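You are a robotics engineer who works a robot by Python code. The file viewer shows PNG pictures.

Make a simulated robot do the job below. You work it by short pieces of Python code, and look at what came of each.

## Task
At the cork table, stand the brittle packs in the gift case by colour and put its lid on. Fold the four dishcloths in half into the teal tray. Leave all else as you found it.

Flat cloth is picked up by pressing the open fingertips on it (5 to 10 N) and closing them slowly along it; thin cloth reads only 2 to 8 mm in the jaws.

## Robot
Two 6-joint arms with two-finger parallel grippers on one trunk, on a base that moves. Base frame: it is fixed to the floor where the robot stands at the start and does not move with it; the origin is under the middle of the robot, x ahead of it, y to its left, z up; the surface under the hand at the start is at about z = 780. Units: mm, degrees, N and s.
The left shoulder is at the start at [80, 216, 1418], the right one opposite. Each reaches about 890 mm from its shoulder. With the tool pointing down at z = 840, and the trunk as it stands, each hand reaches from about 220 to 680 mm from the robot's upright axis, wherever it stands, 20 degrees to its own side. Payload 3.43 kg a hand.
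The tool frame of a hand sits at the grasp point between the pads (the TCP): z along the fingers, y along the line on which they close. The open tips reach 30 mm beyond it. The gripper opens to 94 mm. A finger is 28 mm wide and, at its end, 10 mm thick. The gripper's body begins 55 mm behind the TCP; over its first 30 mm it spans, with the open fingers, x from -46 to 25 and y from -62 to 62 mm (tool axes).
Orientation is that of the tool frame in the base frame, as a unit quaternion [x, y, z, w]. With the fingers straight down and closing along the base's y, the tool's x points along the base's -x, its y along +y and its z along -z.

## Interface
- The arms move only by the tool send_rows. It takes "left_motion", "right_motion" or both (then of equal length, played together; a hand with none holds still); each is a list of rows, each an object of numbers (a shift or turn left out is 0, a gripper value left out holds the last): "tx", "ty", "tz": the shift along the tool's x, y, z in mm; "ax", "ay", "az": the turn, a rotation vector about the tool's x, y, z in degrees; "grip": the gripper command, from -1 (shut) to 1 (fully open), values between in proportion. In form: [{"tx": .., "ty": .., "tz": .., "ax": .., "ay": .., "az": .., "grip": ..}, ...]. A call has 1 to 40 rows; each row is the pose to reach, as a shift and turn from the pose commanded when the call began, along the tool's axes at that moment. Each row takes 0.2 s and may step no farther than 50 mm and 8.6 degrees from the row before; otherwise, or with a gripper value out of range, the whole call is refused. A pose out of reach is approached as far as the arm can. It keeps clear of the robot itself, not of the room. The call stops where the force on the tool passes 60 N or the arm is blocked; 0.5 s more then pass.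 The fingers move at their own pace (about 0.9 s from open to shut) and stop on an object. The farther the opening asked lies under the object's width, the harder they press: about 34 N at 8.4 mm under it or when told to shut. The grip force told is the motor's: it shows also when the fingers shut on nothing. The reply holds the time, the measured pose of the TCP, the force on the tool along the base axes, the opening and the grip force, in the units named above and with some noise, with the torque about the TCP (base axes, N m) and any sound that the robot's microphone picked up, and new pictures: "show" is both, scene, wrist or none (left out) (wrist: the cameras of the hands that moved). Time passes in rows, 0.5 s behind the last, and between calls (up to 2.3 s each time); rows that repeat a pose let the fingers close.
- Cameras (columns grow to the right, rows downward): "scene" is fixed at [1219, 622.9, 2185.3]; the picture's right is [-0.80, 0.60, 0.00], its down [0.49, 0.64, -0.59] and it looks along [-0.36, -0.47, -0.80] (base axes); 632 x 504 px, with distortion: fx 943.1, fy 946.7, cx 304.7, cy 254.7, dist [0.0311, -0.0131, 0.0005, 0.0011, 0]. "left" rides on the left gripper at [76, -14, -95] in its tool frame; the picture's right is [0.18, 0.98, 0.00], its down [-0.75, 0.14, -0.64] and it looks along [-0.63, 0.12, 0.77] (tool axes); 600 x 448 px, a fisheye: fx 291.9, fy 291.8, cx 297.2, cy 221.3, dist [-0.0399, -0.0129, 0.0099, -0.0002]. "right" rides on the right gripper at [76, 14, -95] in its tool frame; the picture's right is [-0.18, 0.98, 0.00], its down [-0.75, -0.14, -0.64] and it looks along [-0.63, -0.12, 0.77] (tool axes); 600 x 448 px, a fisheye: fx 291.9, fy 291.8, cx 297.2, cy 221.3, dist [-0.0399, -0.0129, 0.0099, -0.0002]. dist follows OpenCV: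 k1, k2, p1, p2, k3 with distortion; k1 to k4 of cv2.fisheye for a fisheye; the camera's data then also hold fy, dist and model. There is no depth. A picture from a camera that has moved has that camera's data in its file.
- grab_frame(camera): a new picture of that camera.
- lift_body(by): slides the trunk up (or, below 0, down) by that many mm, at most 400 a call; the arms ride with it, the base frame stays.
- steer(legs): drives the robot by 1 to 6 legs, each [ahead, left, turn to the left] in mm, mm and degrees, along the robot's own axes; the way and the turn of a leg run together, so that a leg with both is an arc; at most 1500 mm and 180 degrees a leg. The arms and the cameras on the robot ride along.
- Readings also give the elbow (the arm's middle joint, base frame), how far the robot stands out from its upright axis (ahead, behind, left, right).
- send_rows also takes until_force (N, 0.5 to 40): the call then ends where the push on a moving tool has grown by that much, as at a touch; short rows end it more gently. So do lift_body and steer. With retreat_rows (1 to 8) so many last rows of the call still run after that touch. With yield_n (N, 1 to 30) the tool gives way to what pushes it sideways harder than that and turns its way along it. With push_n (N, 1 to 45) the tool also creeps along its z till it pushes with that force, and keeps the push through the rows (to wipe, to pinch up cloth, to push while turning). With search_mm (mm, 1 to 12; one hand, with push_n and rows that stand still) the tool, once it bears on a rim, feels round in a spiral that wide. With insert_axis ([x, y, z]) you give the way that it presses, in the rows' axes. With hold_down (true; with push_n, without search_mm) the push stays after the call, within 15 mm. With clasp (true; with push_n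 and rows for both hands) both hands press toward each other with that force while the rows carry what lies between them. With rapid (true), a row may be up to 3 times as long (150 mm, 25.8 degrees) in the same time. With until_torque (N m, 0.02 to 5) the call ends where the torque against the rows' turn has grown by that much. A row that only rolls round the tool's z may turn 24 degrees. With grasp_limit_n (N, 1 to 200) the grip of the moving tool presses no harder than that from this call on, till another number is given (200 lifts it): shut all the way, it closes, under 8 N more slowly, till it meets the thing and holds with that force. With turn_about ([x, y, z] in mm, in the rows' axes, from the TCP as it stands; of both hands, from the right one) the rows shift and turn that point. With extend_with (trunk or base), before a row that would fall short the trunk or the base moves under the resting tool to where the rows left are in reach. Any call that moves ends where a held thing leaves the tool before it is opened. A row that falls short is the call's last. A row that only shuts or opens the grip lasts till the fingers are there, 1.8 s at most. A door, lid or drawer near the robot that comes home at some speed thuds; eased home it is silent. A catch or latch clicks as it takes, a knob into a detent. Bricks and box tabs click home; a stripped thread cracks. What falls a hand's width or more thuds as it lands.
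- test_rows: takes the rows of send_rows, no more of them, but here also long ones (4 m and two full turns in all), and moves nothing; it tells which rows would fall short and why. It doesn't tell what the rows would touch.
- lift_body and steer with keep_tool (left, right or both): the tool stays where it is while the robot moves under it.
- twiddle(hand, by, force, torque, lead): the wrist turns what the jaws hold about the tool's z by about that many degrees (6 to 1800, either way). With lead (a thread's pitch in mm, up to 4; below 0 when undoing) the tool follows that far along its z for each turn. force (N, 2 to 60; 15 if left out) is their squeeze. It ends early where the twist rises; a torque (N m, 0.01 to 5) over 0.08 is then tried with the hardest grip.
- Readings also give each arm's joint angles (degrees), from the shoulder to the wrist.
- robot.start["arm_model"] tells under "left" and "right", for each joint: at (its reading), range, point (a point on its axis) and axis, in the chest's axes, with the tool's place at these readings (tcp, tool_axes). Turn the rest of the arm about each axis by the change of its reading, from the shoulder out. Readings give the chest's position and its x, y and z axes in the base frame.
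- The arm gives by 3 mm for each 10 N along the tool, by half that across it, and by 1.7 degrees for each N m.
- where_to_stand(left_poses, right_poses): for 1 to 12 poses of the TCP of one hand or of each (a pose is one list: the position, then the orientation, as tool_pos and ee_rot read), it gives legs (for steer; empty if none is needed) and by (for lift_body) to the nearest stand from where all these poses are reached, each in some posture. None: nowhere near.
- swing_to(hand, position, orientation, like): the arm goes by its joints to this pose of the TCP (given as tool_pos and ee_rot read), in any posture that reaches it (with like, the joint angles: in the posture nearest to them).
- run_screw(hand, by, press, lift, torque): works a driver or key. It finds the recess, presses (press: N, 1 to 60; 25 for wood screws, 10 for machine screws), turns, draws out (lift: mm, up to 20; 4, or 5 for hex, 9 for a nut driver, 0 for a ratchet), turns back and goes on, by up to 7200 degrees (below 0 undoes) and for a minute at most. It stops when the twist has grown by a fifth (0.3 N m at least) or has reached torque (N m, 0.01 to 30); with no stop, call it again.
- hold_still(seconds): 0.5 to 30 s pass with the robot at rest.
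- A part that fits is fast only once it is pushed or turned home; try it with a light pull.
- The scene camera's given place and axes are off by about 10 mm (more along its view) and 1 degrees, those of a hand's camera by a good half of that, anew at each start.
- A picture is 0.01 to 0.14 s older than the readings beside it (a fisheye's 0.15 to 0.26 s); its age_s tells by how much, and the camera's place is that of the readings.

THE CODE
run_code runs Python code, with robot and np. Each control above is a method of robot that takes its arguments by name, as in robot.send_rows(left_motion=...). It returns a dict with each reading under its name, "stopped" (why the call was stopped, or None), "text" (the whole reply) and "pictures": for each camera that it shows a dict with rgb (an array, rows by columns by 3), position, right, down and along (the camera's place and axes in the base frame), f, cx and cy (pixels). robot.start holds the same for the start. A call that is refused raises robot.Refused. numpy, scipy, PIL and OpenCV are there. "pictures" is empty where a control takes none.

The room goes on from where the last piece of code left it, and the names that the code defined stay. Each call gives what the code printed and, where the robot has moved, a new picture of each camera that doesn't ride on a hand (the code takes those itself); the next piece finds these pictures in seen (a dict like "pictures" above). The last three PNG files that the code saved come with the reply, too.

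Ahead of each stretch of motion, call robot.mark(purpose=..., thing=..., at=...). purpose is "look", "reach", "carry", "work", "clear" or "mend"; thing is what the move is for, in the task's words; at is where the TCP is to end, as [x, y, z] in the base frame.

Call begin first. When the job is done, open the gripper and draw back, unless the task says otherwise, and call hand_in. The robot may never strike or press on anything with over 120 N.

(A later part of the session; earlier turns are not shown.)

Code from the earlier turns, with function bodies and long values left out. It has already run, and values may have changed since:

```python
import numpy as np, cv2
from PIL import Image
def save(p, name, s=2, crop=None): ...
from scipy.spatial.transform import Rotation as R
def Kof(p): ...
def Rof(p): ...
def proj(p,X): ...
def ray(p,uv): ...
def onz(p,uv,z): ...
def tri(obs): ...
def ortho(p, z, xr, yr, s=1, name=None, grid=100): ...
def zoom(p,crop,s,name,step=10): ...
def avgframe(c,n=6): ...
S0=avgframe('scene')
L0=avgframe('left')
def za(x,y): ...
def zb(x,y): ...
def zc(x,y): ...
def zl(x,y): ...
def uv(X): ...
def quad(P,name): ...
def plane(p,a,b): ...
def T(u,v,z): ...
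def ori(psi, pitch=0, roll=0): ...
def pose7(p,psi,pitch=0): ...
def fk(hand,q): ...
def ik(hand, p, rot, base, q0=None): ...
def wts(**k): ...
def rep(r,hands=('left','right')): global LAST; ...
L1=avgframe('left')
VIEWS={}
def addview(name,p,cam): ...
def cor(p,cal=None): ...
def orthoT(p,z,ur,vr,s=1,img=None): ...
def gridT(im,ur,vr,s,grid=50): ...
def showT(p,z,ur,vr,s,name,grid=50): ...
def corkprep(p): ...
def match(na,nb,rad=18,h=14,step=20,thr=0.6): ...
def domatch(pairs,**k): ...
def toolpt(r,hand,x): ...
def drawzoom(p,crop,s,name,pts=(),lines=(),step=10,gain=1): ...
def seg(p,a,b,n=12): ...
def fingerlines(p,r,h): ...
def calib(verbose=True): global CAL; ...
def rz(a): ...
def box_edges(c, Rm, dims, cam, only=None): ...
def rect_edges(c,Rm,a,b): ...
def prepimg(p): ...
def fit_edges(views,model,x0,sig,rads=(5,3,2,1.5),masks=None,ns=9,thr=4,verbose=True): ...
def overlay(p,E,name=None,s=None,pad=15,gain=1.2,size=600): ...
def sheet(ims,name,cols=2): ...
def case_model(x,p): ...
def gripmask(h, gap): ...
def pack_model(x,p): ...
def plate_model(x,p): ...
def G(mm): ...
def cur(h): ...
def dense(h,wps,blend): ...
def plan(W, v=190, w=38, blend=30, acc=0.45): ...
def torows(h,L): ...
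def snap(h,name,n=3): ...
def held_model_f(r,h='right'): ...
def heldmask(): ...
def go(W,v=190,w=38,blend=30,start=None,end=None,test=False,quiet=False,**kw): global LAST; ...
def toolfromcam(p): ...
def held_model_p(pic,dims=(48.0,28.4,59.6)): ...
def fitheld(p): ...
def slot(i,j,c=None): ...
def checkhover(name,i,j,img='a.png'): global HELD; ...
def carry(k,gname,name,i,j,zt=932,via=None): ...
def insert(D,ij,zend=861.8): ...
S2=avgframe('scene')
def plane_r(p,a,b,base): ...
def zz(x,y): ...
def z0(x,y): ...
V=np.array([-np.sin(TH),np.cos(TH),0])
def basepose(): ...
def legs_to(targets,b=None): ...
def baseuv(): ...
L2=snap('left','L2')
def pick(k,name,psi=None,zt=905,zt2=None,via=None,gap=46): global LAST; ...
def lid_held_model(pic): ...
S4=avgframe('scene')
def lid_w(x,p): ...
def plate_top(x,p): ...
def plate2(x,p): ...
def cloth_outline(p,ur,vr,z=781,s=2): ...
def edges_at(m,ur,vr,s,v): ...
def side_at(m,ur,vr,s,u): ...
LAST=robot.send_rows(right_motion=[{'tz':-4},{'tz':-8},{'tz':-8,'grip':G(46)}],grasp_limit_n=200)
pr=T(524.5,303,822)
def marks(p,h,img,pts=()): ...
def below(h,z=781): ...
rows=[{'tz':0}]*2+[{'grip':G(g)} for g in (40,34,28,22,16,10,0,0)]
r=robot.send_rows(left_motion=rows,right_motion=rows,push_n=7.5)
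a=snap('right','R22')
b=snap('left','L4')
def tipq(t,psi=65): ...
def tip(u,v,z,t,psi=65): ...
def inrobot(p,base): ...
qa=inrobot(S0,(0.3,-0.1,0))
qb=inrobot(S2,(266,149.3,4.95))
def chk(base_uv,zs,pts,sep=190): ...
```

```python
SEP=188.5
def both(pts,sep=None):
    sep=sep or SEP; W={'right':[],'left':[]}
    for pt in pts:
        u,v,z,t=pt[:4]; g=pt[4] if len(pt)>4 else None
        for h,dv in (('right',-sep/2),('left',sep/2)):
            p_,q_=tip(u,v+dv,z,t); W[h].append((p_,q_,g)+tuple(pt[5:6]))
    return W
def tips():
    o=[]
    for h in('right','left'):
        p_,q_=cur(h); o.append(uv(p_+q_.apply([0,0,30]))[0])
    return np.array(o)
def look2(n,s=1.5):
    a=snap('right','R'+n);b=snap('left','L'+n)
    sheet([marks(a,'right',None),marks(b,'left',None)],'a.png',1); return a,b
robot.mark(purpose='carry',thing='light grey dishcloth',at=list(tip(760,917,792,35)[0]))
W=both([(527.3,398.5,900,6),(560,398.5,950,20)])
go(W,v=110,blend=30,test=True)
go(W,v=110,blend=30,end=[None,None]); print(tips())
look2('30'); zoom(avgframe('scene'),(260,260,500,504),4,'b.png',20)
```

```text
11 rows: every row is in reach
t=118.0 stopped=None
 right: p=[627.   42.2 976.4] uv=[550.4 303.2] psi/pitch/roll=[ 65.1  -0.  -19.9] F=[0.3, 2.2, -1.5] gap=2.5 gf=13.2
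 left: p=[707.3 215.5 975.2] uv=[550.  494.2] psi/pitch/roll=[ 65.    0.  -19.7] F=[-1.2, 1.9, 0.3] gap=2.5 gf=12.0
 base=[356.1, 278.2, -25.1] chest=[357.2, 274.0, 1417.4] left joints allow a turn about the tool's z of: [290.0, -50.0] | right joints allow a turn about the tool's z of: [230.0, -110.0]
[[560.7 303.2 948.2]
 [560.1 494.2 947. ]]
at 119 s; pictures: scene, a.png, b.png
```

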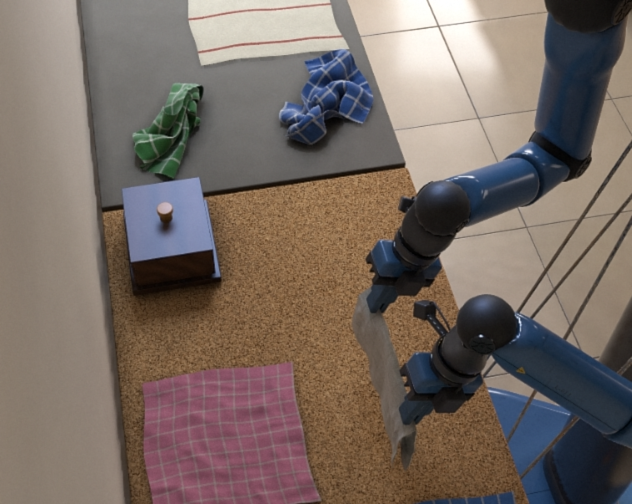

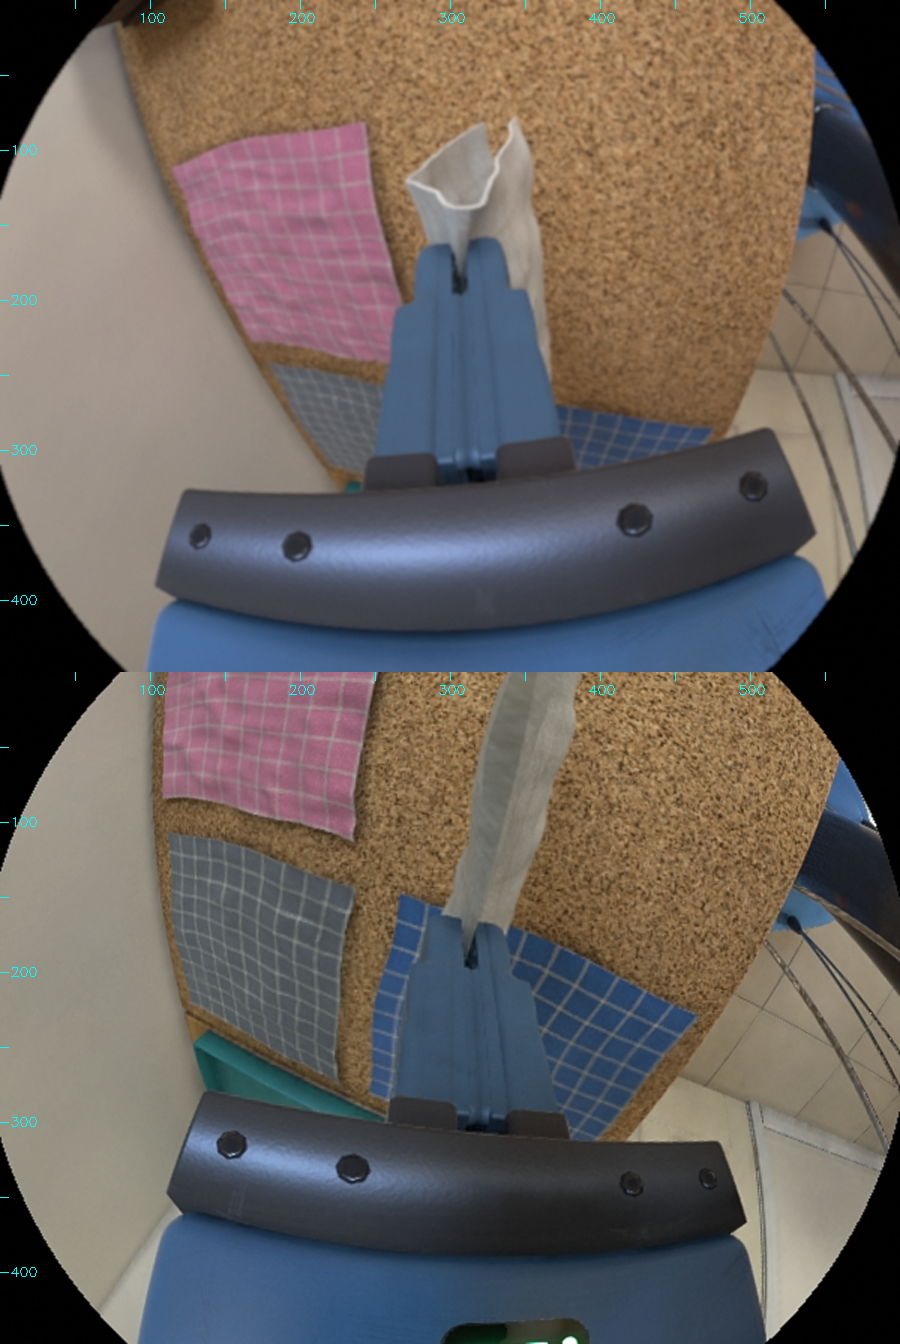

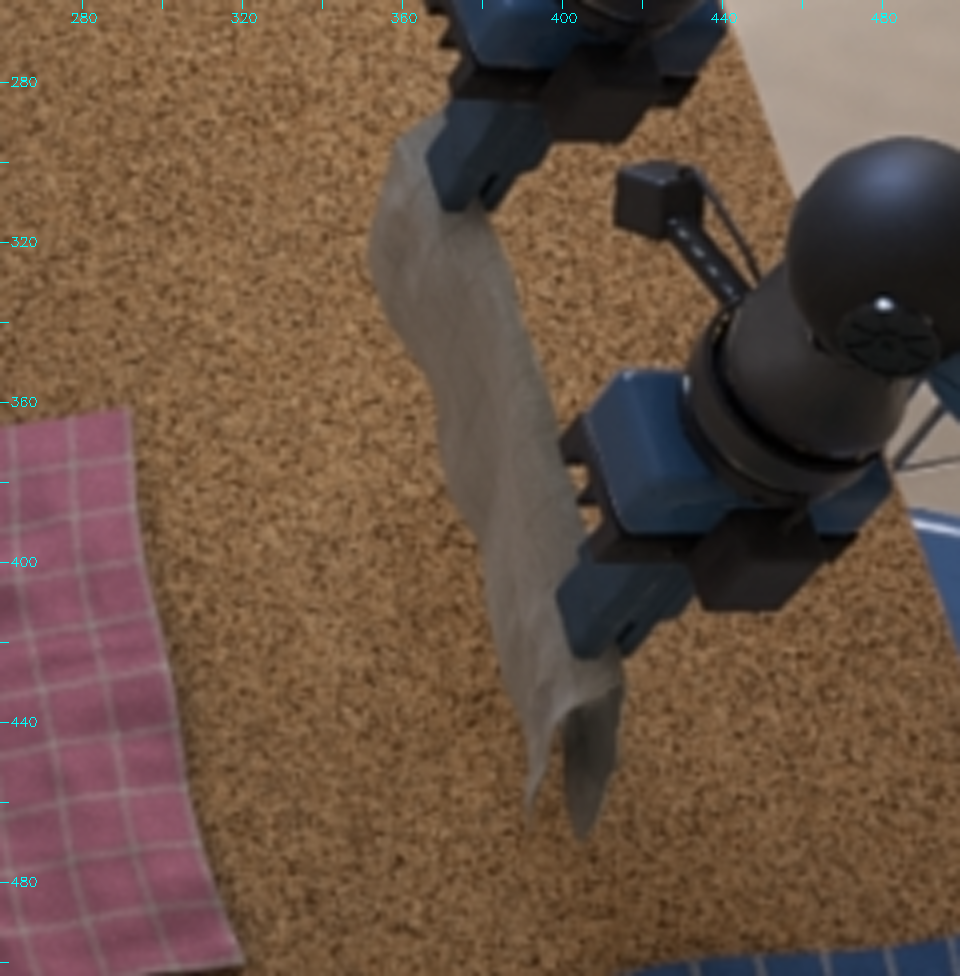

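```python
def rebase(W,future):
    # world poses wanted at a future stand -> the same poses relative to the robot now
    b=basepose(); X=T(future[0],future[1],0); dh=b[2]-(future[2]-25); Rz_=R.from_euler('z',dh,degrees=True); out={}
    for h in W: out[h]=[(np.array([b[0],b[1],0])+Rz_.apply(w[0]-X),Rz_*w[1])+tuple(w[2:]) for w in W[h]]
    return out
TRAY=(100,845,5)
W=rebase(both([(735,1012,1020,35)],188),TRAY); print([uv(W[h][0][0]) for h in W])
go(W,v=150,test=True)
go(W,v=150); print(tips())
L=legs_to([(105,600,1),TRAY]); print(L)
r=robot.steer(legs=L); rep(r); print(baseuv(),tips())
rep(robot.hold_still(seconds=0.5)); print(baseuv(),tips())
look2('31');
```

```text
[array([[ 829.7,  418.7, 1044.6]]), array([[ 845.9,  606. , 1044.6]])]
14 rows: every row is in reach
t=122.5 stopped=None
 right: p=[ 929.3   29.  1043.6] uv=[830. 419.] psi/pitch/roll=[ 60.    0.3 -34.8] F=[-0.8, 1.4, 1.2] gap=2.5 gf=13.5
 left: p=[1022.8  192.  1044.8] uv=[845.8 606.3] psi/pitch/roll=[ 60.2  -0.4 -35.2] F=[-1.6, 0.3, 0.9] gap=2.5 gf=12.6
 base=[356.1, 278.2, -25.1] chest=[357.5, 274.0, 1417.4] left joints allow a turn about the tool's z of: [250.0, -80.0] | right joints allow a turn about the tool's z of: [230.0, -110.0]
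[[ 847.1  417.7 1019. ]
 [ 863.   604.7 1020.3]]
[[-101.4, 201.5, 0.95], [7.8, 245.0, 4.0]]
t=130.0 stopped=stopped in leg 2: the robot was blocked (the scanner: something stands in the base's way); the commanded pose is now the measured one
 left: p=[1069.5  560.5 1044.7] uv=[732.4 960. ] psi/pitch/roll=[ 63.1  -0.4 -35.1] F=[-0.9, 0.4, 1.0] gap=2.5 gf=12.2
 right: p=[ 984.4  392.7 1043.4] uv=[726.2 771.9] psi/pitch/roll=[ 62.9   0.4 -34.9] F=[0.3, 0.9, 1.9] gap=2.5 gf=13.2
 base=[402.5, 607.7, -22.5] chest=[401.0, 608.9, 1417.4] stops so far: 1 | stopped in leg 2: the robot was blocked (the scanner: something stands in the base's way); the commanded pose is now the measured one
[106.1 721.3   3. ] [[ 743.4  771.5 1018.8]
 [ 749.7  959.2 1020.2]]
t=130.5 stopped=None
 left: p=[1069.5  560.5 1044.7] uv=[732.4 960. ] psi/pitch/roll=[ 63.1  -0.4 -35.1] F=[-1.0, 0.4, 0.9] gap=2.5 gf=11.8
 right: p=[ 984.4  392.7 1043.4] uv=[726.2 771.9] psi/pitch/roll=[ 62.9   0.4 -34.9] F=[0.5, 0.9, 2.1] gap=2.5 gf=13.4
 base=[402.5, 607.7, -22.4] chest=[401.0, 608.8, 1417.4] stops so far: 1
[106.1 721.2   3. ] [[ 743.4  771.5 1018.8]
 [ 749.7  959.2 1020.2]]
at 131 s; pictures: scene, a.png
```

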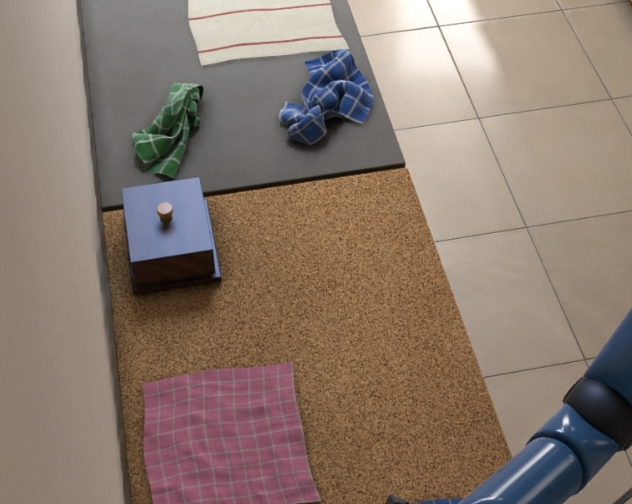

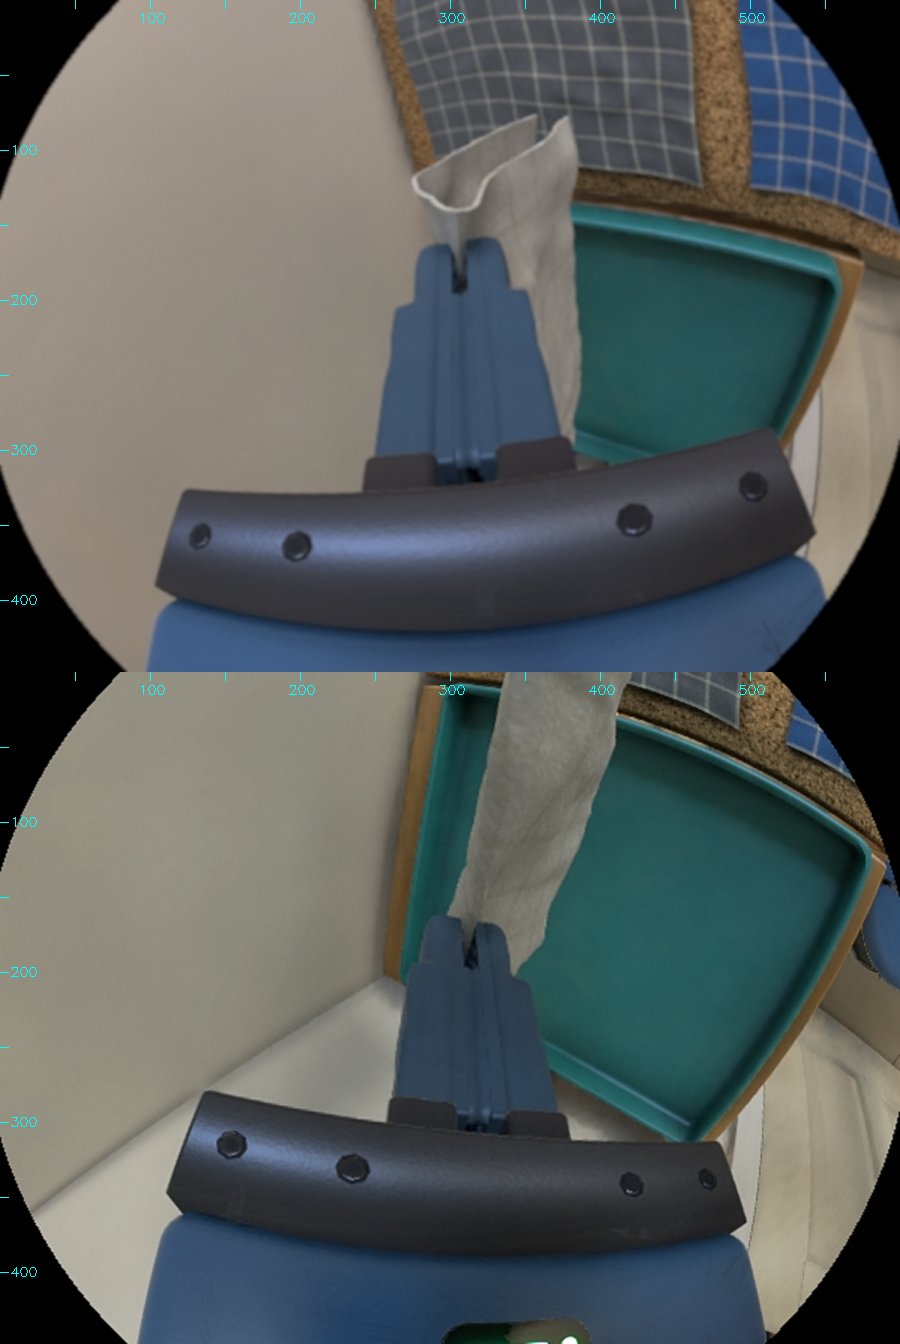

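```python
print(r['text'])
CUR_BASE=list(basepose())
def p7(pq): return [float(a) for a in pq[0]]+[float(a) for a in pq[1].as_quat()]
for pts in ([(880,895,45),(760,792,35)],[(760,792,35)],[(740,895,30),(620,792,25)]):
    wts(right_poses=[p7(tip(u,918,z,t)) for u,z,t in pts],left_poses=[p7(tip(u,1106,z,t)) for u,z,t in pts])
ims=[gridT(orthoT(cor(p),0,(-300,700),(400,1400),.6),(-300,700),(400,1400),.6,100) for p in (L0,L1,VIEWS['L30'],VIEWS['L31'])]
sheet(ims,'a.png')
showT(VIEWS['L31'],810,(500,1000),(800,1280),2,'b.png')
```

```text
time: 130.0
left_tool_pos: [1069.5, 560.5, 1044.7]
left_ee_rot: [-0.5, 0.812, -0.259, 0.155]
left_wrist_force: [-0.9, 0.4, 1.0]
left_moment: [-0.05, 0.28, -0.25]
left_finger_gap: 2.5
left_grasp_force: 12.2
left_joint angles: [0.2, 18.0, 0.0, 102.3, 3.2, -85.3, 85.9]
left_elbow: [692.0, 724.0, 1084.0]
right_tool_pos: [984.4, 392.7, 1043.4]
right_ee_rot: [-0.497, 0.814, -0.254, 0.159]
right_wrist_force: [0.3, 0.9, 1.9]
right_moment: [-0.33, 0.28, -0.21]
right_finger_gap: 2.5
right_grasp_force: 13.2
right_joint angles: [-29.8, 25.3, 0.0, 90.7, -18.9, -86.4, -58.9]
right_elbow: [581.0, 405.1, 1106.0]
trunk travel left (down, up): [-749.0, 91.0]
robot x, y, heading: [402.5, 607.7, -22.5]
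stands out: [670.0, 410.0, 380.0, 350.0]
chest position: [401.0, 608.9, 1417.4]
chest axes: [[0.9269, -0.3754, -0.0003], [0.3754, 0.9269, -0.0001], [0.0003, 0.0, 1.0]]
stops so far: 1
stopped in leg 2: the robot was blocked (the scanner: something stands in the base's way); the commanded pose is now the measured one
[[0.0, -75.0, 0.0], [0.0, 0.0, 15.0]] -400.0 -> [372.8 539.3] -7.04823953509683 uv [110.  646.3]
[] -400.0 -> [401.  608.8] -22.04823953509683 uv [106.1 721.2]
[[-75.0, 150.0, 0.0]] -300.0 -> [387.8 776. ] -22.04823953509683 uv [ 23.5 867.2]
at 131 s; pictures: scene, a.png, b.png
```

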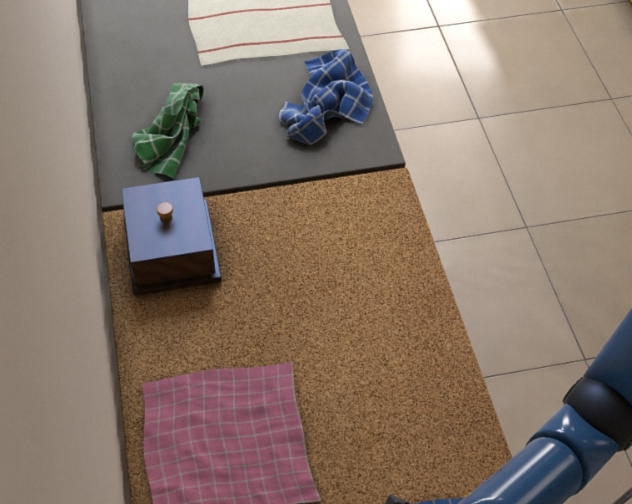

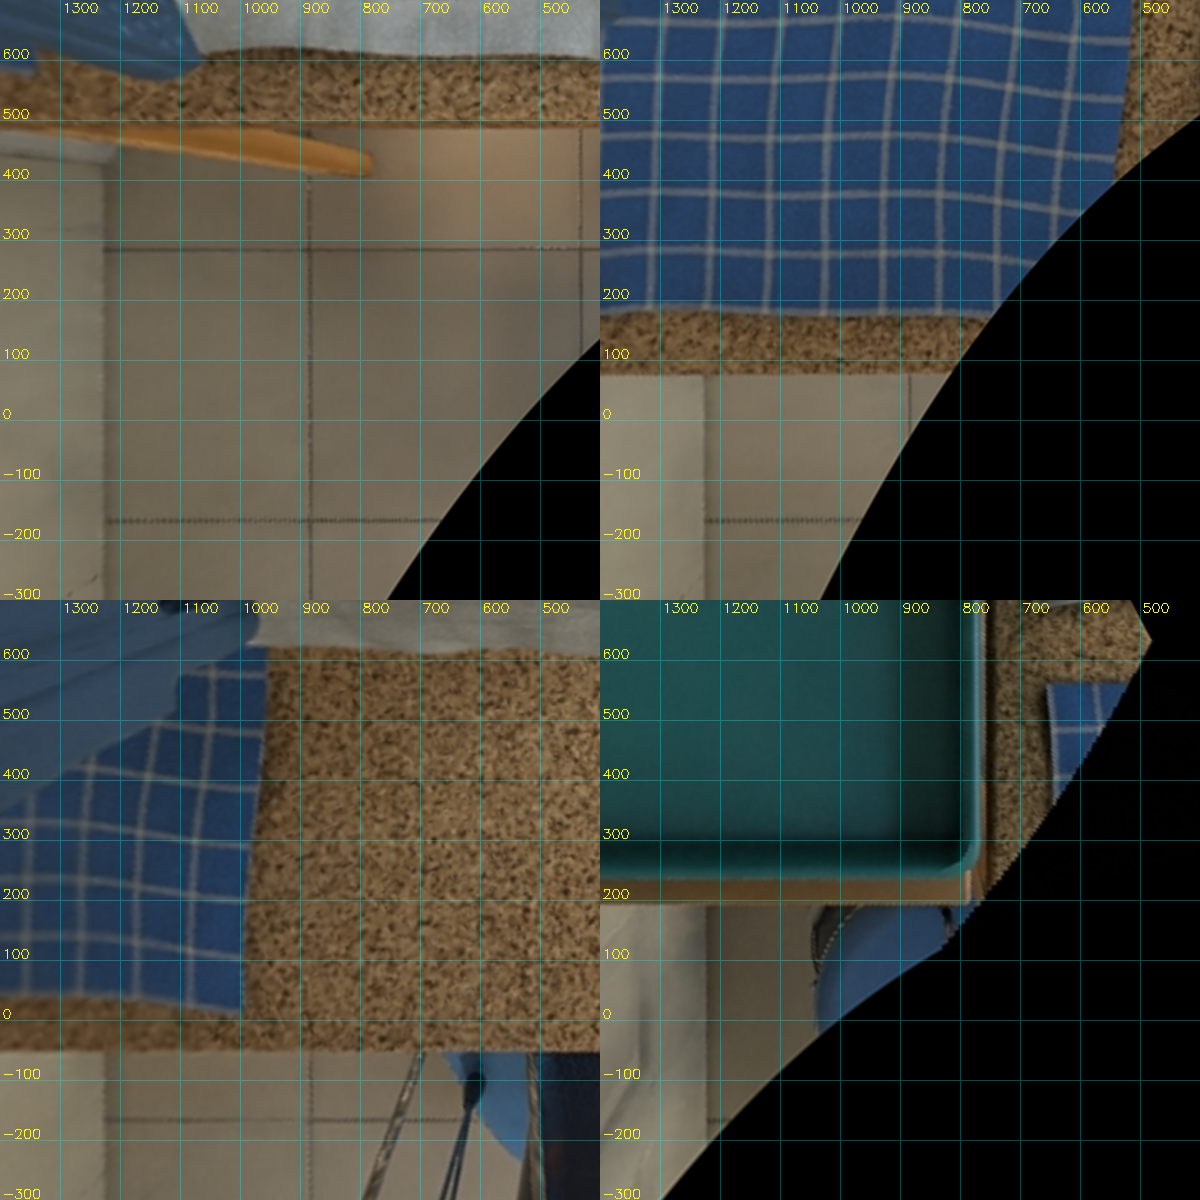

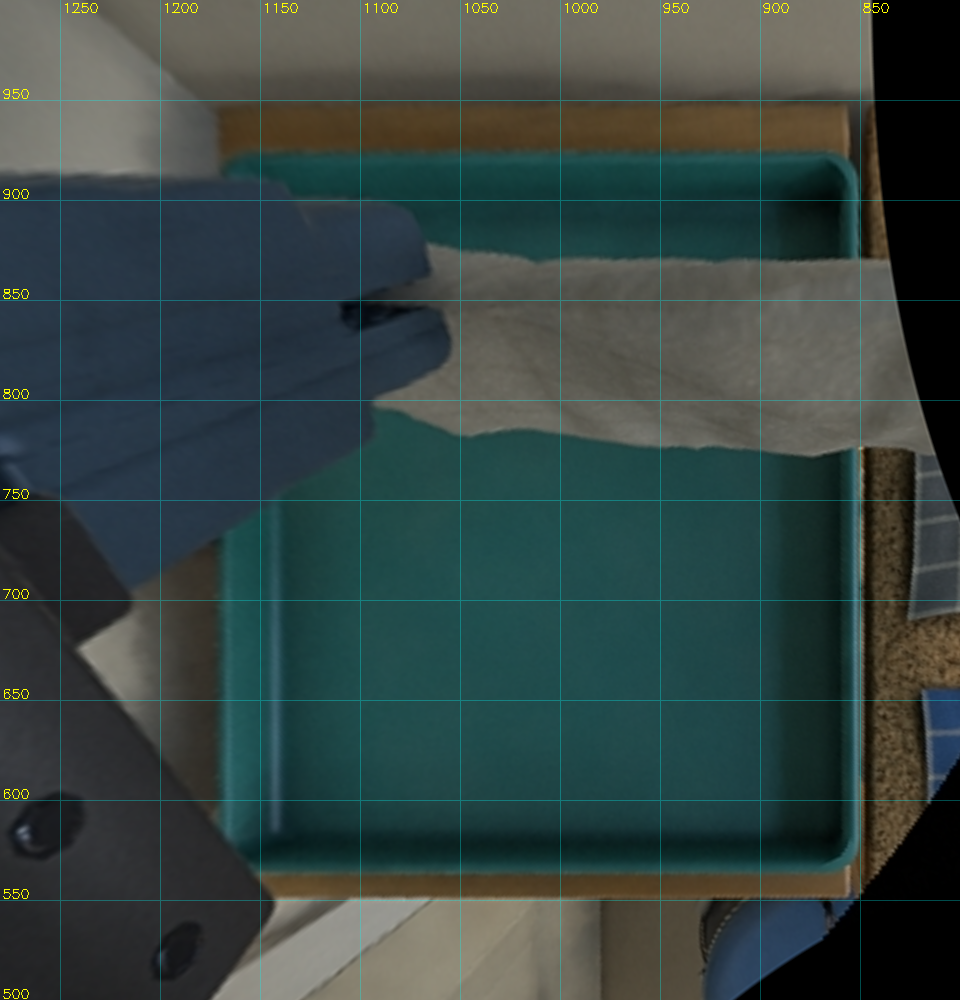

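```python
TRAY=(72,842,5)
L=legs_to([(75,750,3.5),TRAY]); print(L)
r=robot.steer(legs=L); rep(r); print(baseuv(),tips())
if r['stopped'] is None:
    r=robot.lift_body(by=-80); rep(r); print(baseuv(),tips())
    look2('32')
```

```text
[[-29.5, 30.5, 0.55], [3.8, 92.0, 1.5]]
t=132.8 stopped=None
 left: p=[1091.9  712.3 1044.3] uv=[ 688.6 1107. ] psi/pitch/roll=[ 65.3  -0.5 -35.2] F=[-0.2, 1.1, -0.3] gap=2.5 gf=12.6
 right: p=[1013.1  541.4 1043.7] uv=[689.4 918.8] psi/pitch/roll=[ 65.    0.2 -34.9] F=[-0.1, 1.9, 1.6] gap=2.5 gf=13.5
 base=[419.3, 735.5, -19.8] chest=[422.2, 736.2, 1417.4] stops so far: 1
[ 71.5 845.7   5.1] [[ 706.5  918.9 1019.1]
 [ 705.9 1106.9 1019.8]]
t=134.5 stopped=None
 left: p=[1091.1  709.4  965.7] uv=[ 689.1 1104.1] psi/pitch/roll=[ 65.3  -0.4 -35.1] F=[-2.0, -0.4, -1.3] gap=2.5 gf=12.1
 right: p=[1012.2  538.7  964.2] uv=[689.7 916. ] psi/pitch/roll=[ 65.    0.3 -34.9] F=[1.5, 0.2, 2.0] gap=2.5 gf=13.3
 base=[419.3, 735.3, -19.8] chest=[421.3, 733.0, 1338.1] stops so far: 1
[ 72.  842.4   5.1] [[ 706.9  916.1  939.6]
 [ 706.3 1104.   941.2]]
at 135 s; pictures: scene, a.png
```

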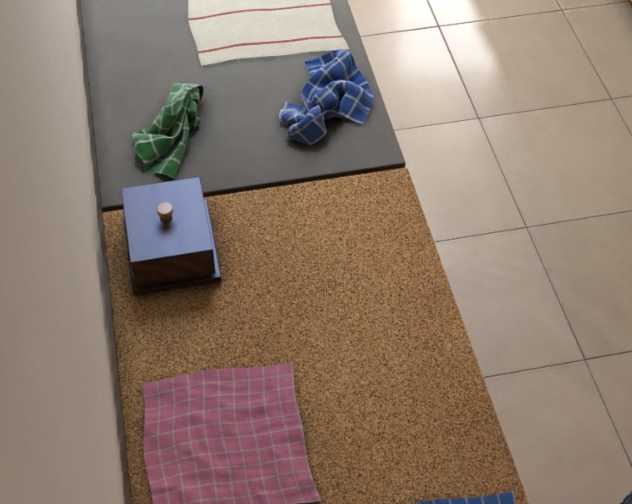

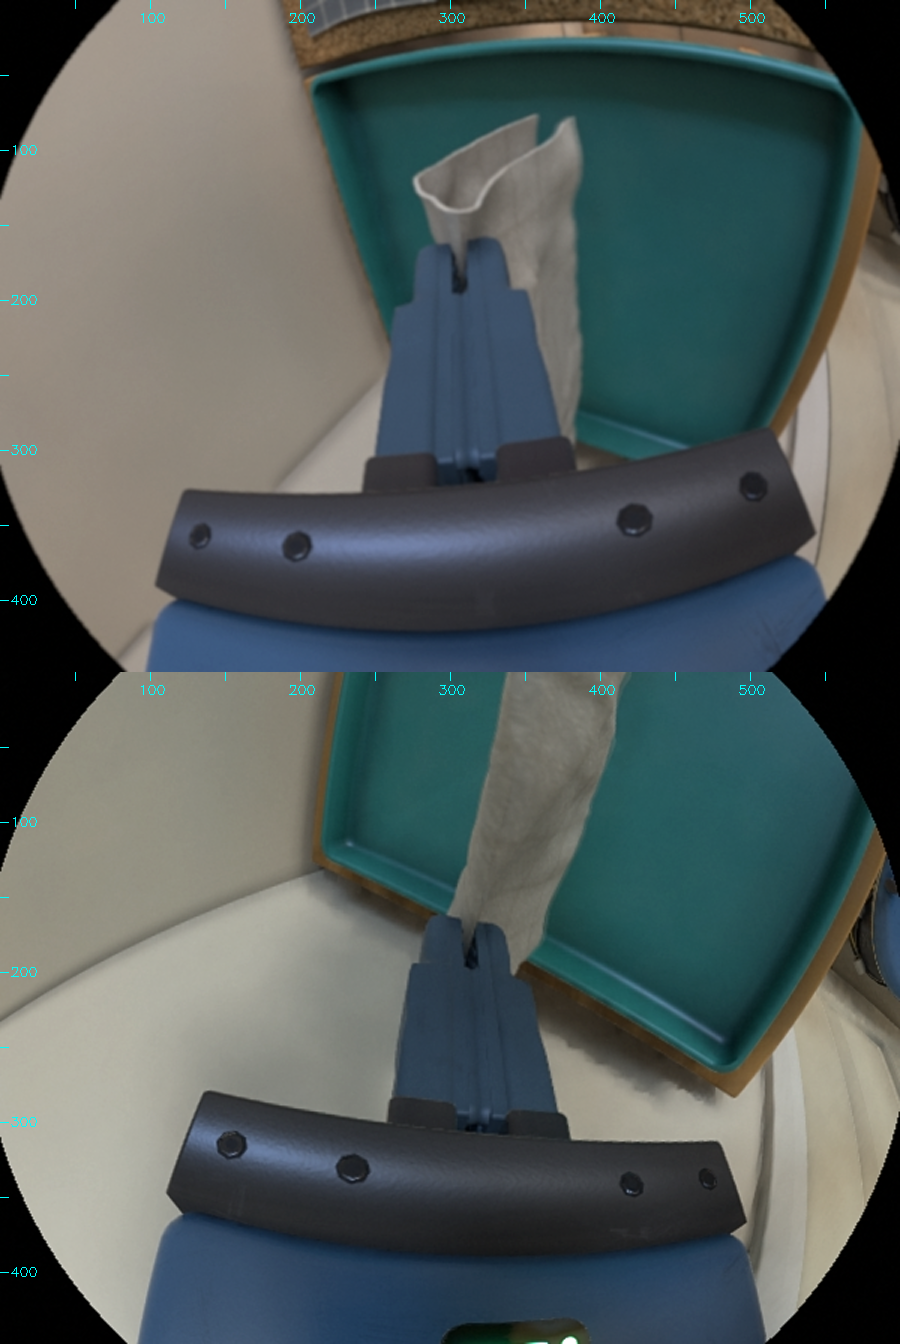

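```python
def rectT(x,p): return rect_edges(T(x[0],x[1],x[5]),rz(-25+x[2]),x[3],x[4])
vs=[VIEWS[n] for n in('L31','R31','L32','R32','L2')]
def clothmask(p):
    m=gripmask(p['cam'],3 if p is not L2 else 94).astype(np.uint8)
    if p is not L2: cv2.fillPoly(m,[np.array([(265,70),(395,70),(395,320),(265,320)] if p['cam']=='right' else [(325,0),(425,0),(370,205),(290,165)],np.int32)],1)
    return m>0
ms=[clothmask(p) for p in vs]
print(tri([(cor(VIEWS['L31']),(885/1.5,(862-672)/1.5)),(cor(VIEWS['R31']),(863/1.5,263/1.5))]), uv(tri([(cor(VIEWS['L31']),(885/1.5,(862-672)/1.5)),(cor(VIEWS['R31']),(863/1.5,263/1.5))])[0]))
RIM=fit_edges(vs,rectT,[744,1011,0,361,318,810],np.array([5,5,1,8,8,8.]),masks=ms,rads=(3,2,1.5),thr=3,ns=25)
SIDE=fit_edges(vs,rectT,[748,1027,0,440,355,779],np.array([9,9,1,20,20,8.]),masks=ms,rads=(8,5,3,2,1.5),thr=3,ns=25)
sheet([drawzoom(p,(0,0,600,448),1.1,None,lines=[seg(cor(p),a,b,30) for a,b,v in rectT(RIM,p)+rectT(SIDE,p)],step=100,gain=1.3) for p in vs[:4]],'a.png')
```

```text
(array([850.7, 543.2, 783.1]), [0.5324008969144092, 0.5324008969146015]) [[541.4 851.8 783.1]]
code13:32: RuntimeWarning: invalid value encountered in divide
  t/=ln[:,None]; n=np.c_[-t[:,1],t[:,0]]; ss=np.arange(-rad-1,rad+1.01,.25)
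[ 742.43 1007.99    0.06  354.77  313.78  815.03] n 227 med 0.3 sd [0.1  0.14 0.04 0.31 0.22 0.19]
[ 755.58 1026.54   -0.1   438.81  348.28  775.52] n 215 med 0.37 sd [0.13 0.2  0.04 0.39 0.34 0.23]
at 135 s; pictures: a.png
```

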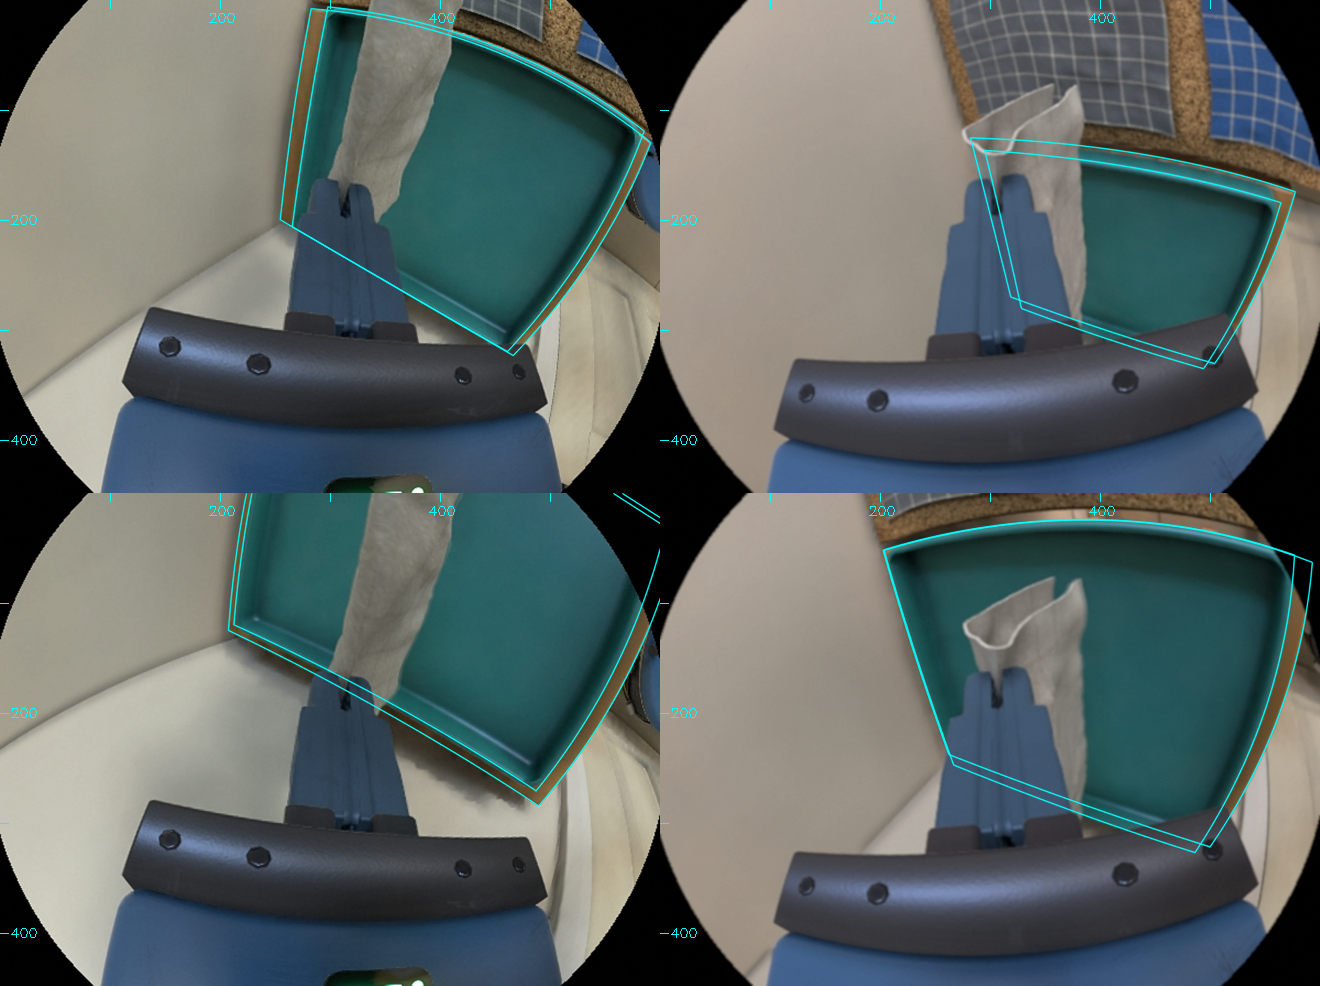

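```python
W=both([(880,1008,932,45,None,130),(865,1008,897,45,None,70),(835,1008,866,43,None,70),(790,1008,828,39,None,70),(757,1008,800,35,None,60)],187.5)
go(W,blend=14,test=True);
```

```text
22 rows: every row is in reach
at 136 s; pictures: scene
```

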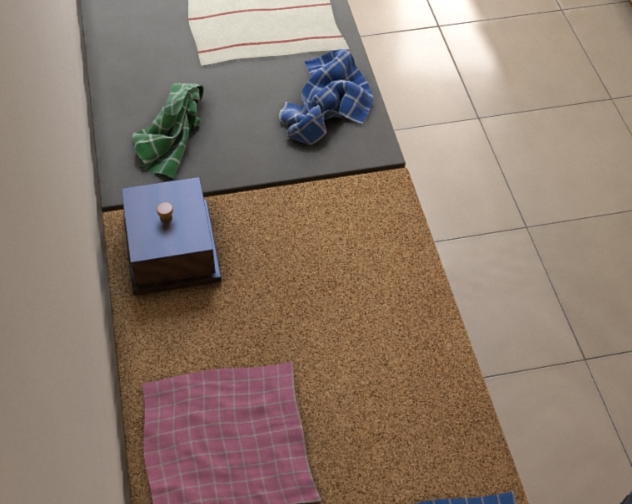

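```python
go(W,blend=14,end=[None]); print(tips())
look2('33');
```

```text
t=141.2 stopped=None
 right: p=[1057.   516.1  824.4] uv=[739.9 914.5] psi/pitch/roll=[ 65.   -0.1 -35. ] F=[0.5, 0.2, 3.5] gap=2.5 gf=13.0
 left: p=[1136.4  686.2  823.5] uv=[ 739.9 1102.2] psi/pitch/roll=[ 65.2  -0.1 -35.1] F=[-0.4, -1.1, 0.8] gap=2.5 gf=12.6
 base=[419.2, 735.3, -19.8] chest=[421.4, 733.0, 1338.1] left joints allow a turn about the tool's z of: [250.0, -80.0] | right joints allow a turn about the tool's z of: [220.0, -120.0] | stops so far: 1
[[ 757.1  914.4  799.8]
 [ 757.2 1102.2  798.9]]
at 141 s; pictures: scene, a.png
```

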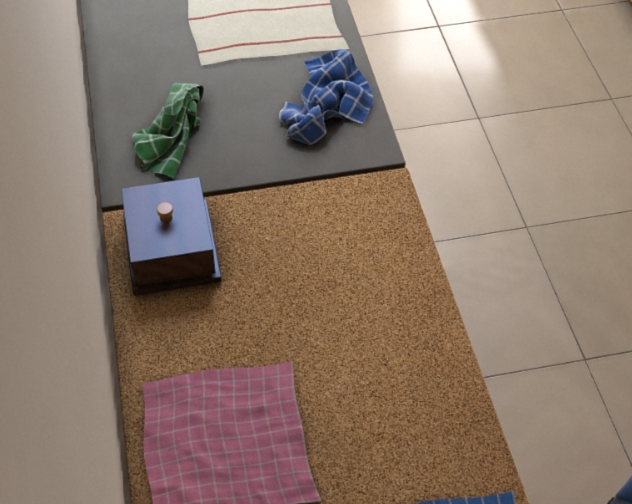

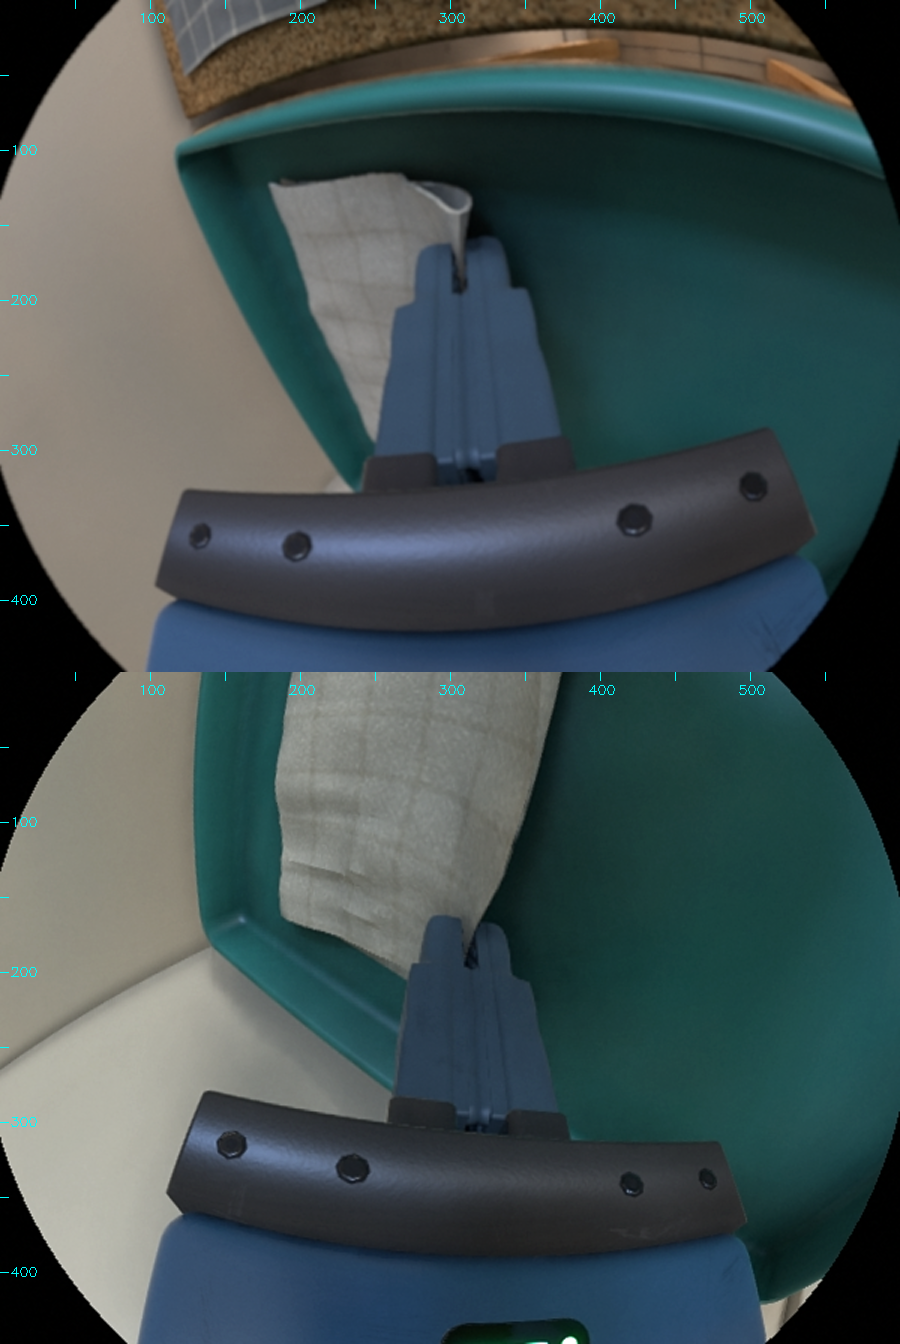

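```python
ur=(375,675);vr=(545,850)
ims=[gridT(orthoT(cor(p),783,ur,vr,2),ur,vr,2,50) for p in (L1,L0,VIEWS['L30'],VIEWS['R31'])]
sheet(ims,'a.png')
ur=(670,975);vr=(545,850)
ims=[gridT(orthoT(cor(p),783,ur,vr,2),ur,vr,2,50) for p in (L2,VIEWS['L30'],VIEWS['R31'])]
vr=(250,555); ims.append(gridT(orthoT(cor(S4),783,ur,vr,2),ur,vr,2,50))
sheet(ims,'b.png')
```

```text
at 141 s; pictures: a.png, b.png
```

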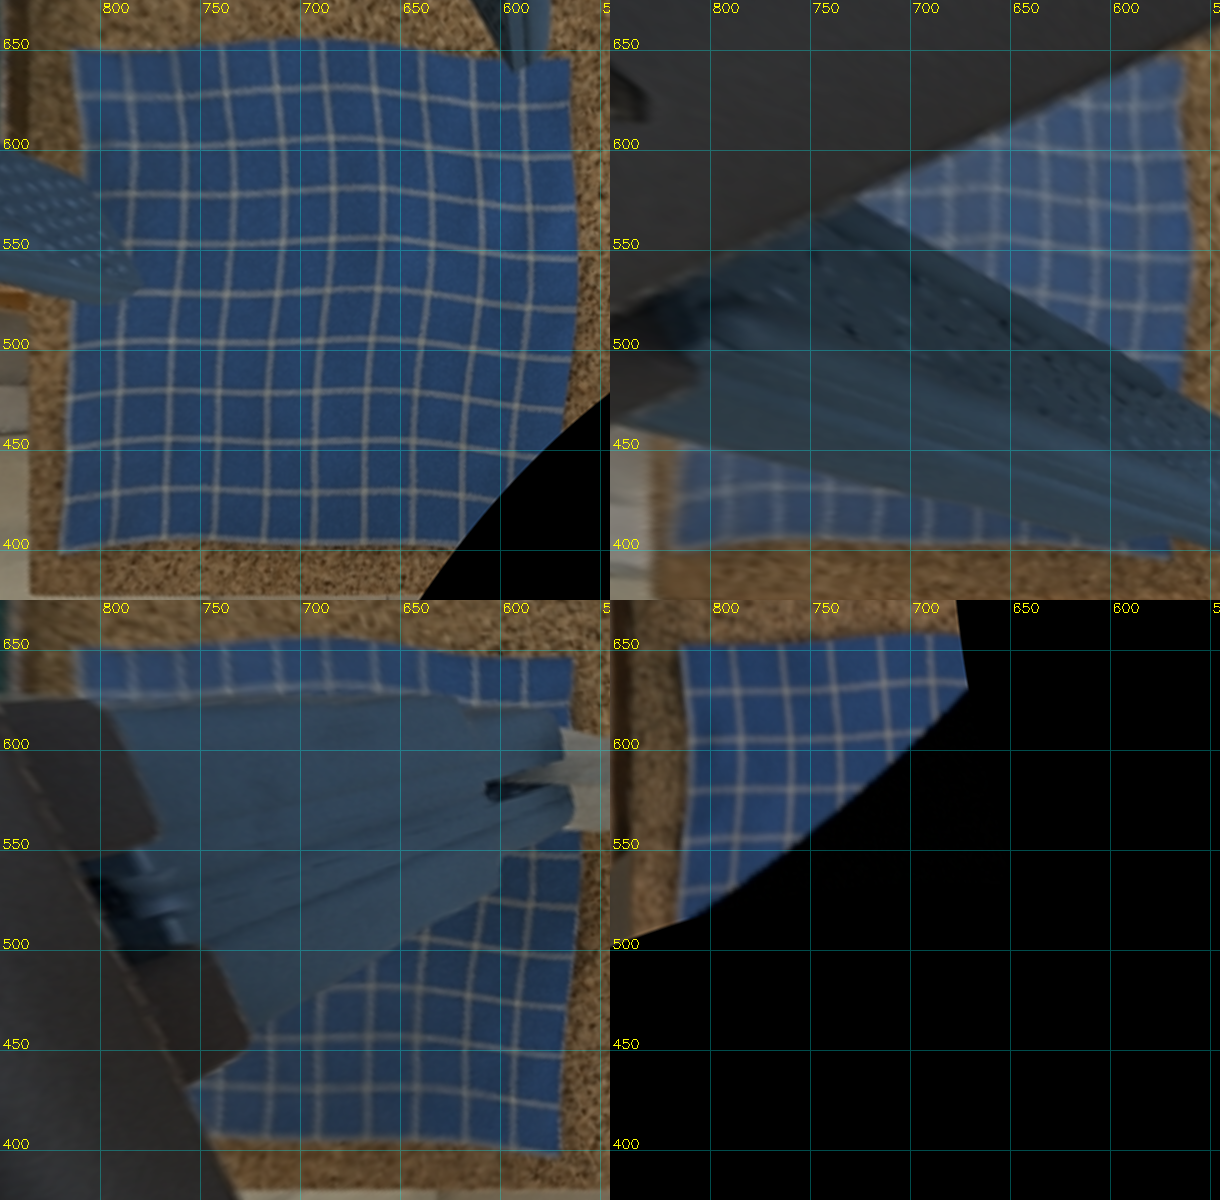

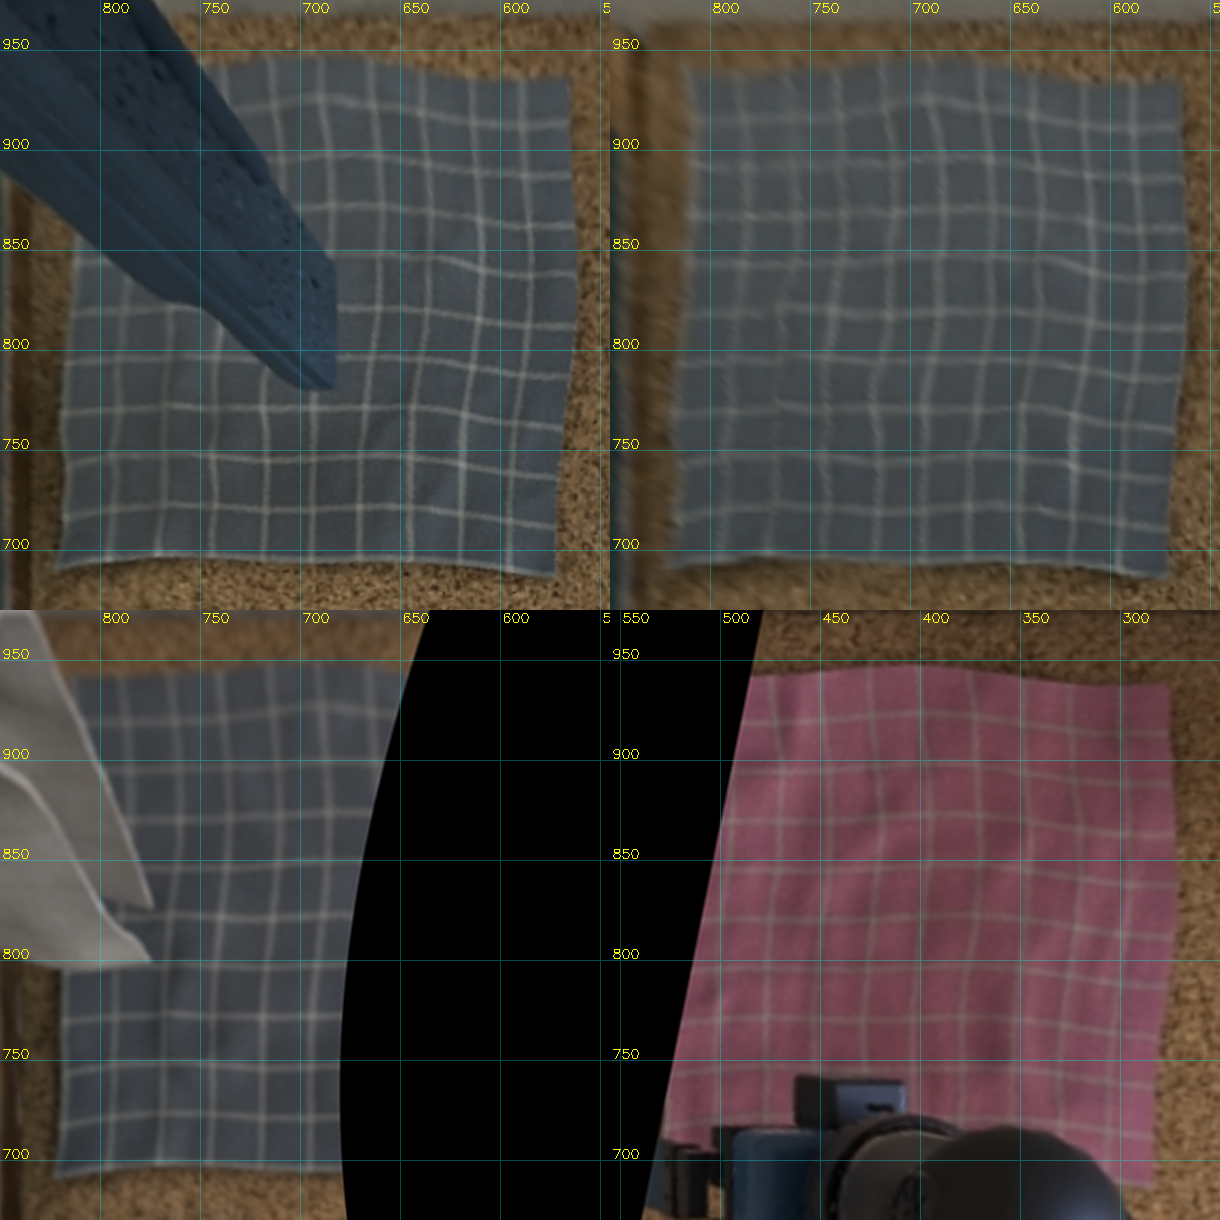

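```python
robot.mark(purpose='clear',thing='light grey dishcloth',at=list(tip(700,914,895,25)[0]))
W=both([(733,1008,834,35,None,70),(700,1000,895,25,46,130)],187.5)
go(W,blend=15,start=[22],end=[None,None]); print(tips())
a,b=look2('34')
ur=(550,940);vr=(840,1180)
sheet([gridT(orthoT(cor(p),788,ur,vr,1.8),ur,vr,1.8,50) for p in (a,b)],'b.png')
```

```text
t=143.9 stopped=None
 right: p=[1005.8  531.   921.5] uv=[687.2 906.3] psi/pitch/roll=[ 65.2  -0.  -25.1] F=[-0.4, 1.3, 1.0] gap=45.6 gf=0.1
 left: p=[1085.3  700.6  922.2] uv=[ 687.5 1093.6] psi/pitch/roll=[ 64.7   0.1 -24.8] F=[-2.3, 0.5, -0.9] gap=45.6 gf=0.0
 base=[419.2, 735.3, -19.8] chest=[421.5, 733.0, 1338.1] left joints allow a turn about the tool's z of: [250.0, -80.0] | right joints allow a turn about the tool's z of: [230.0, -110.0] | stops so far: 1
[[ 699.9  906.4  894.3]
 [ 700.1 1093.6  895. ]]
at 144 s; pictures: scene, a.png, b.png
```

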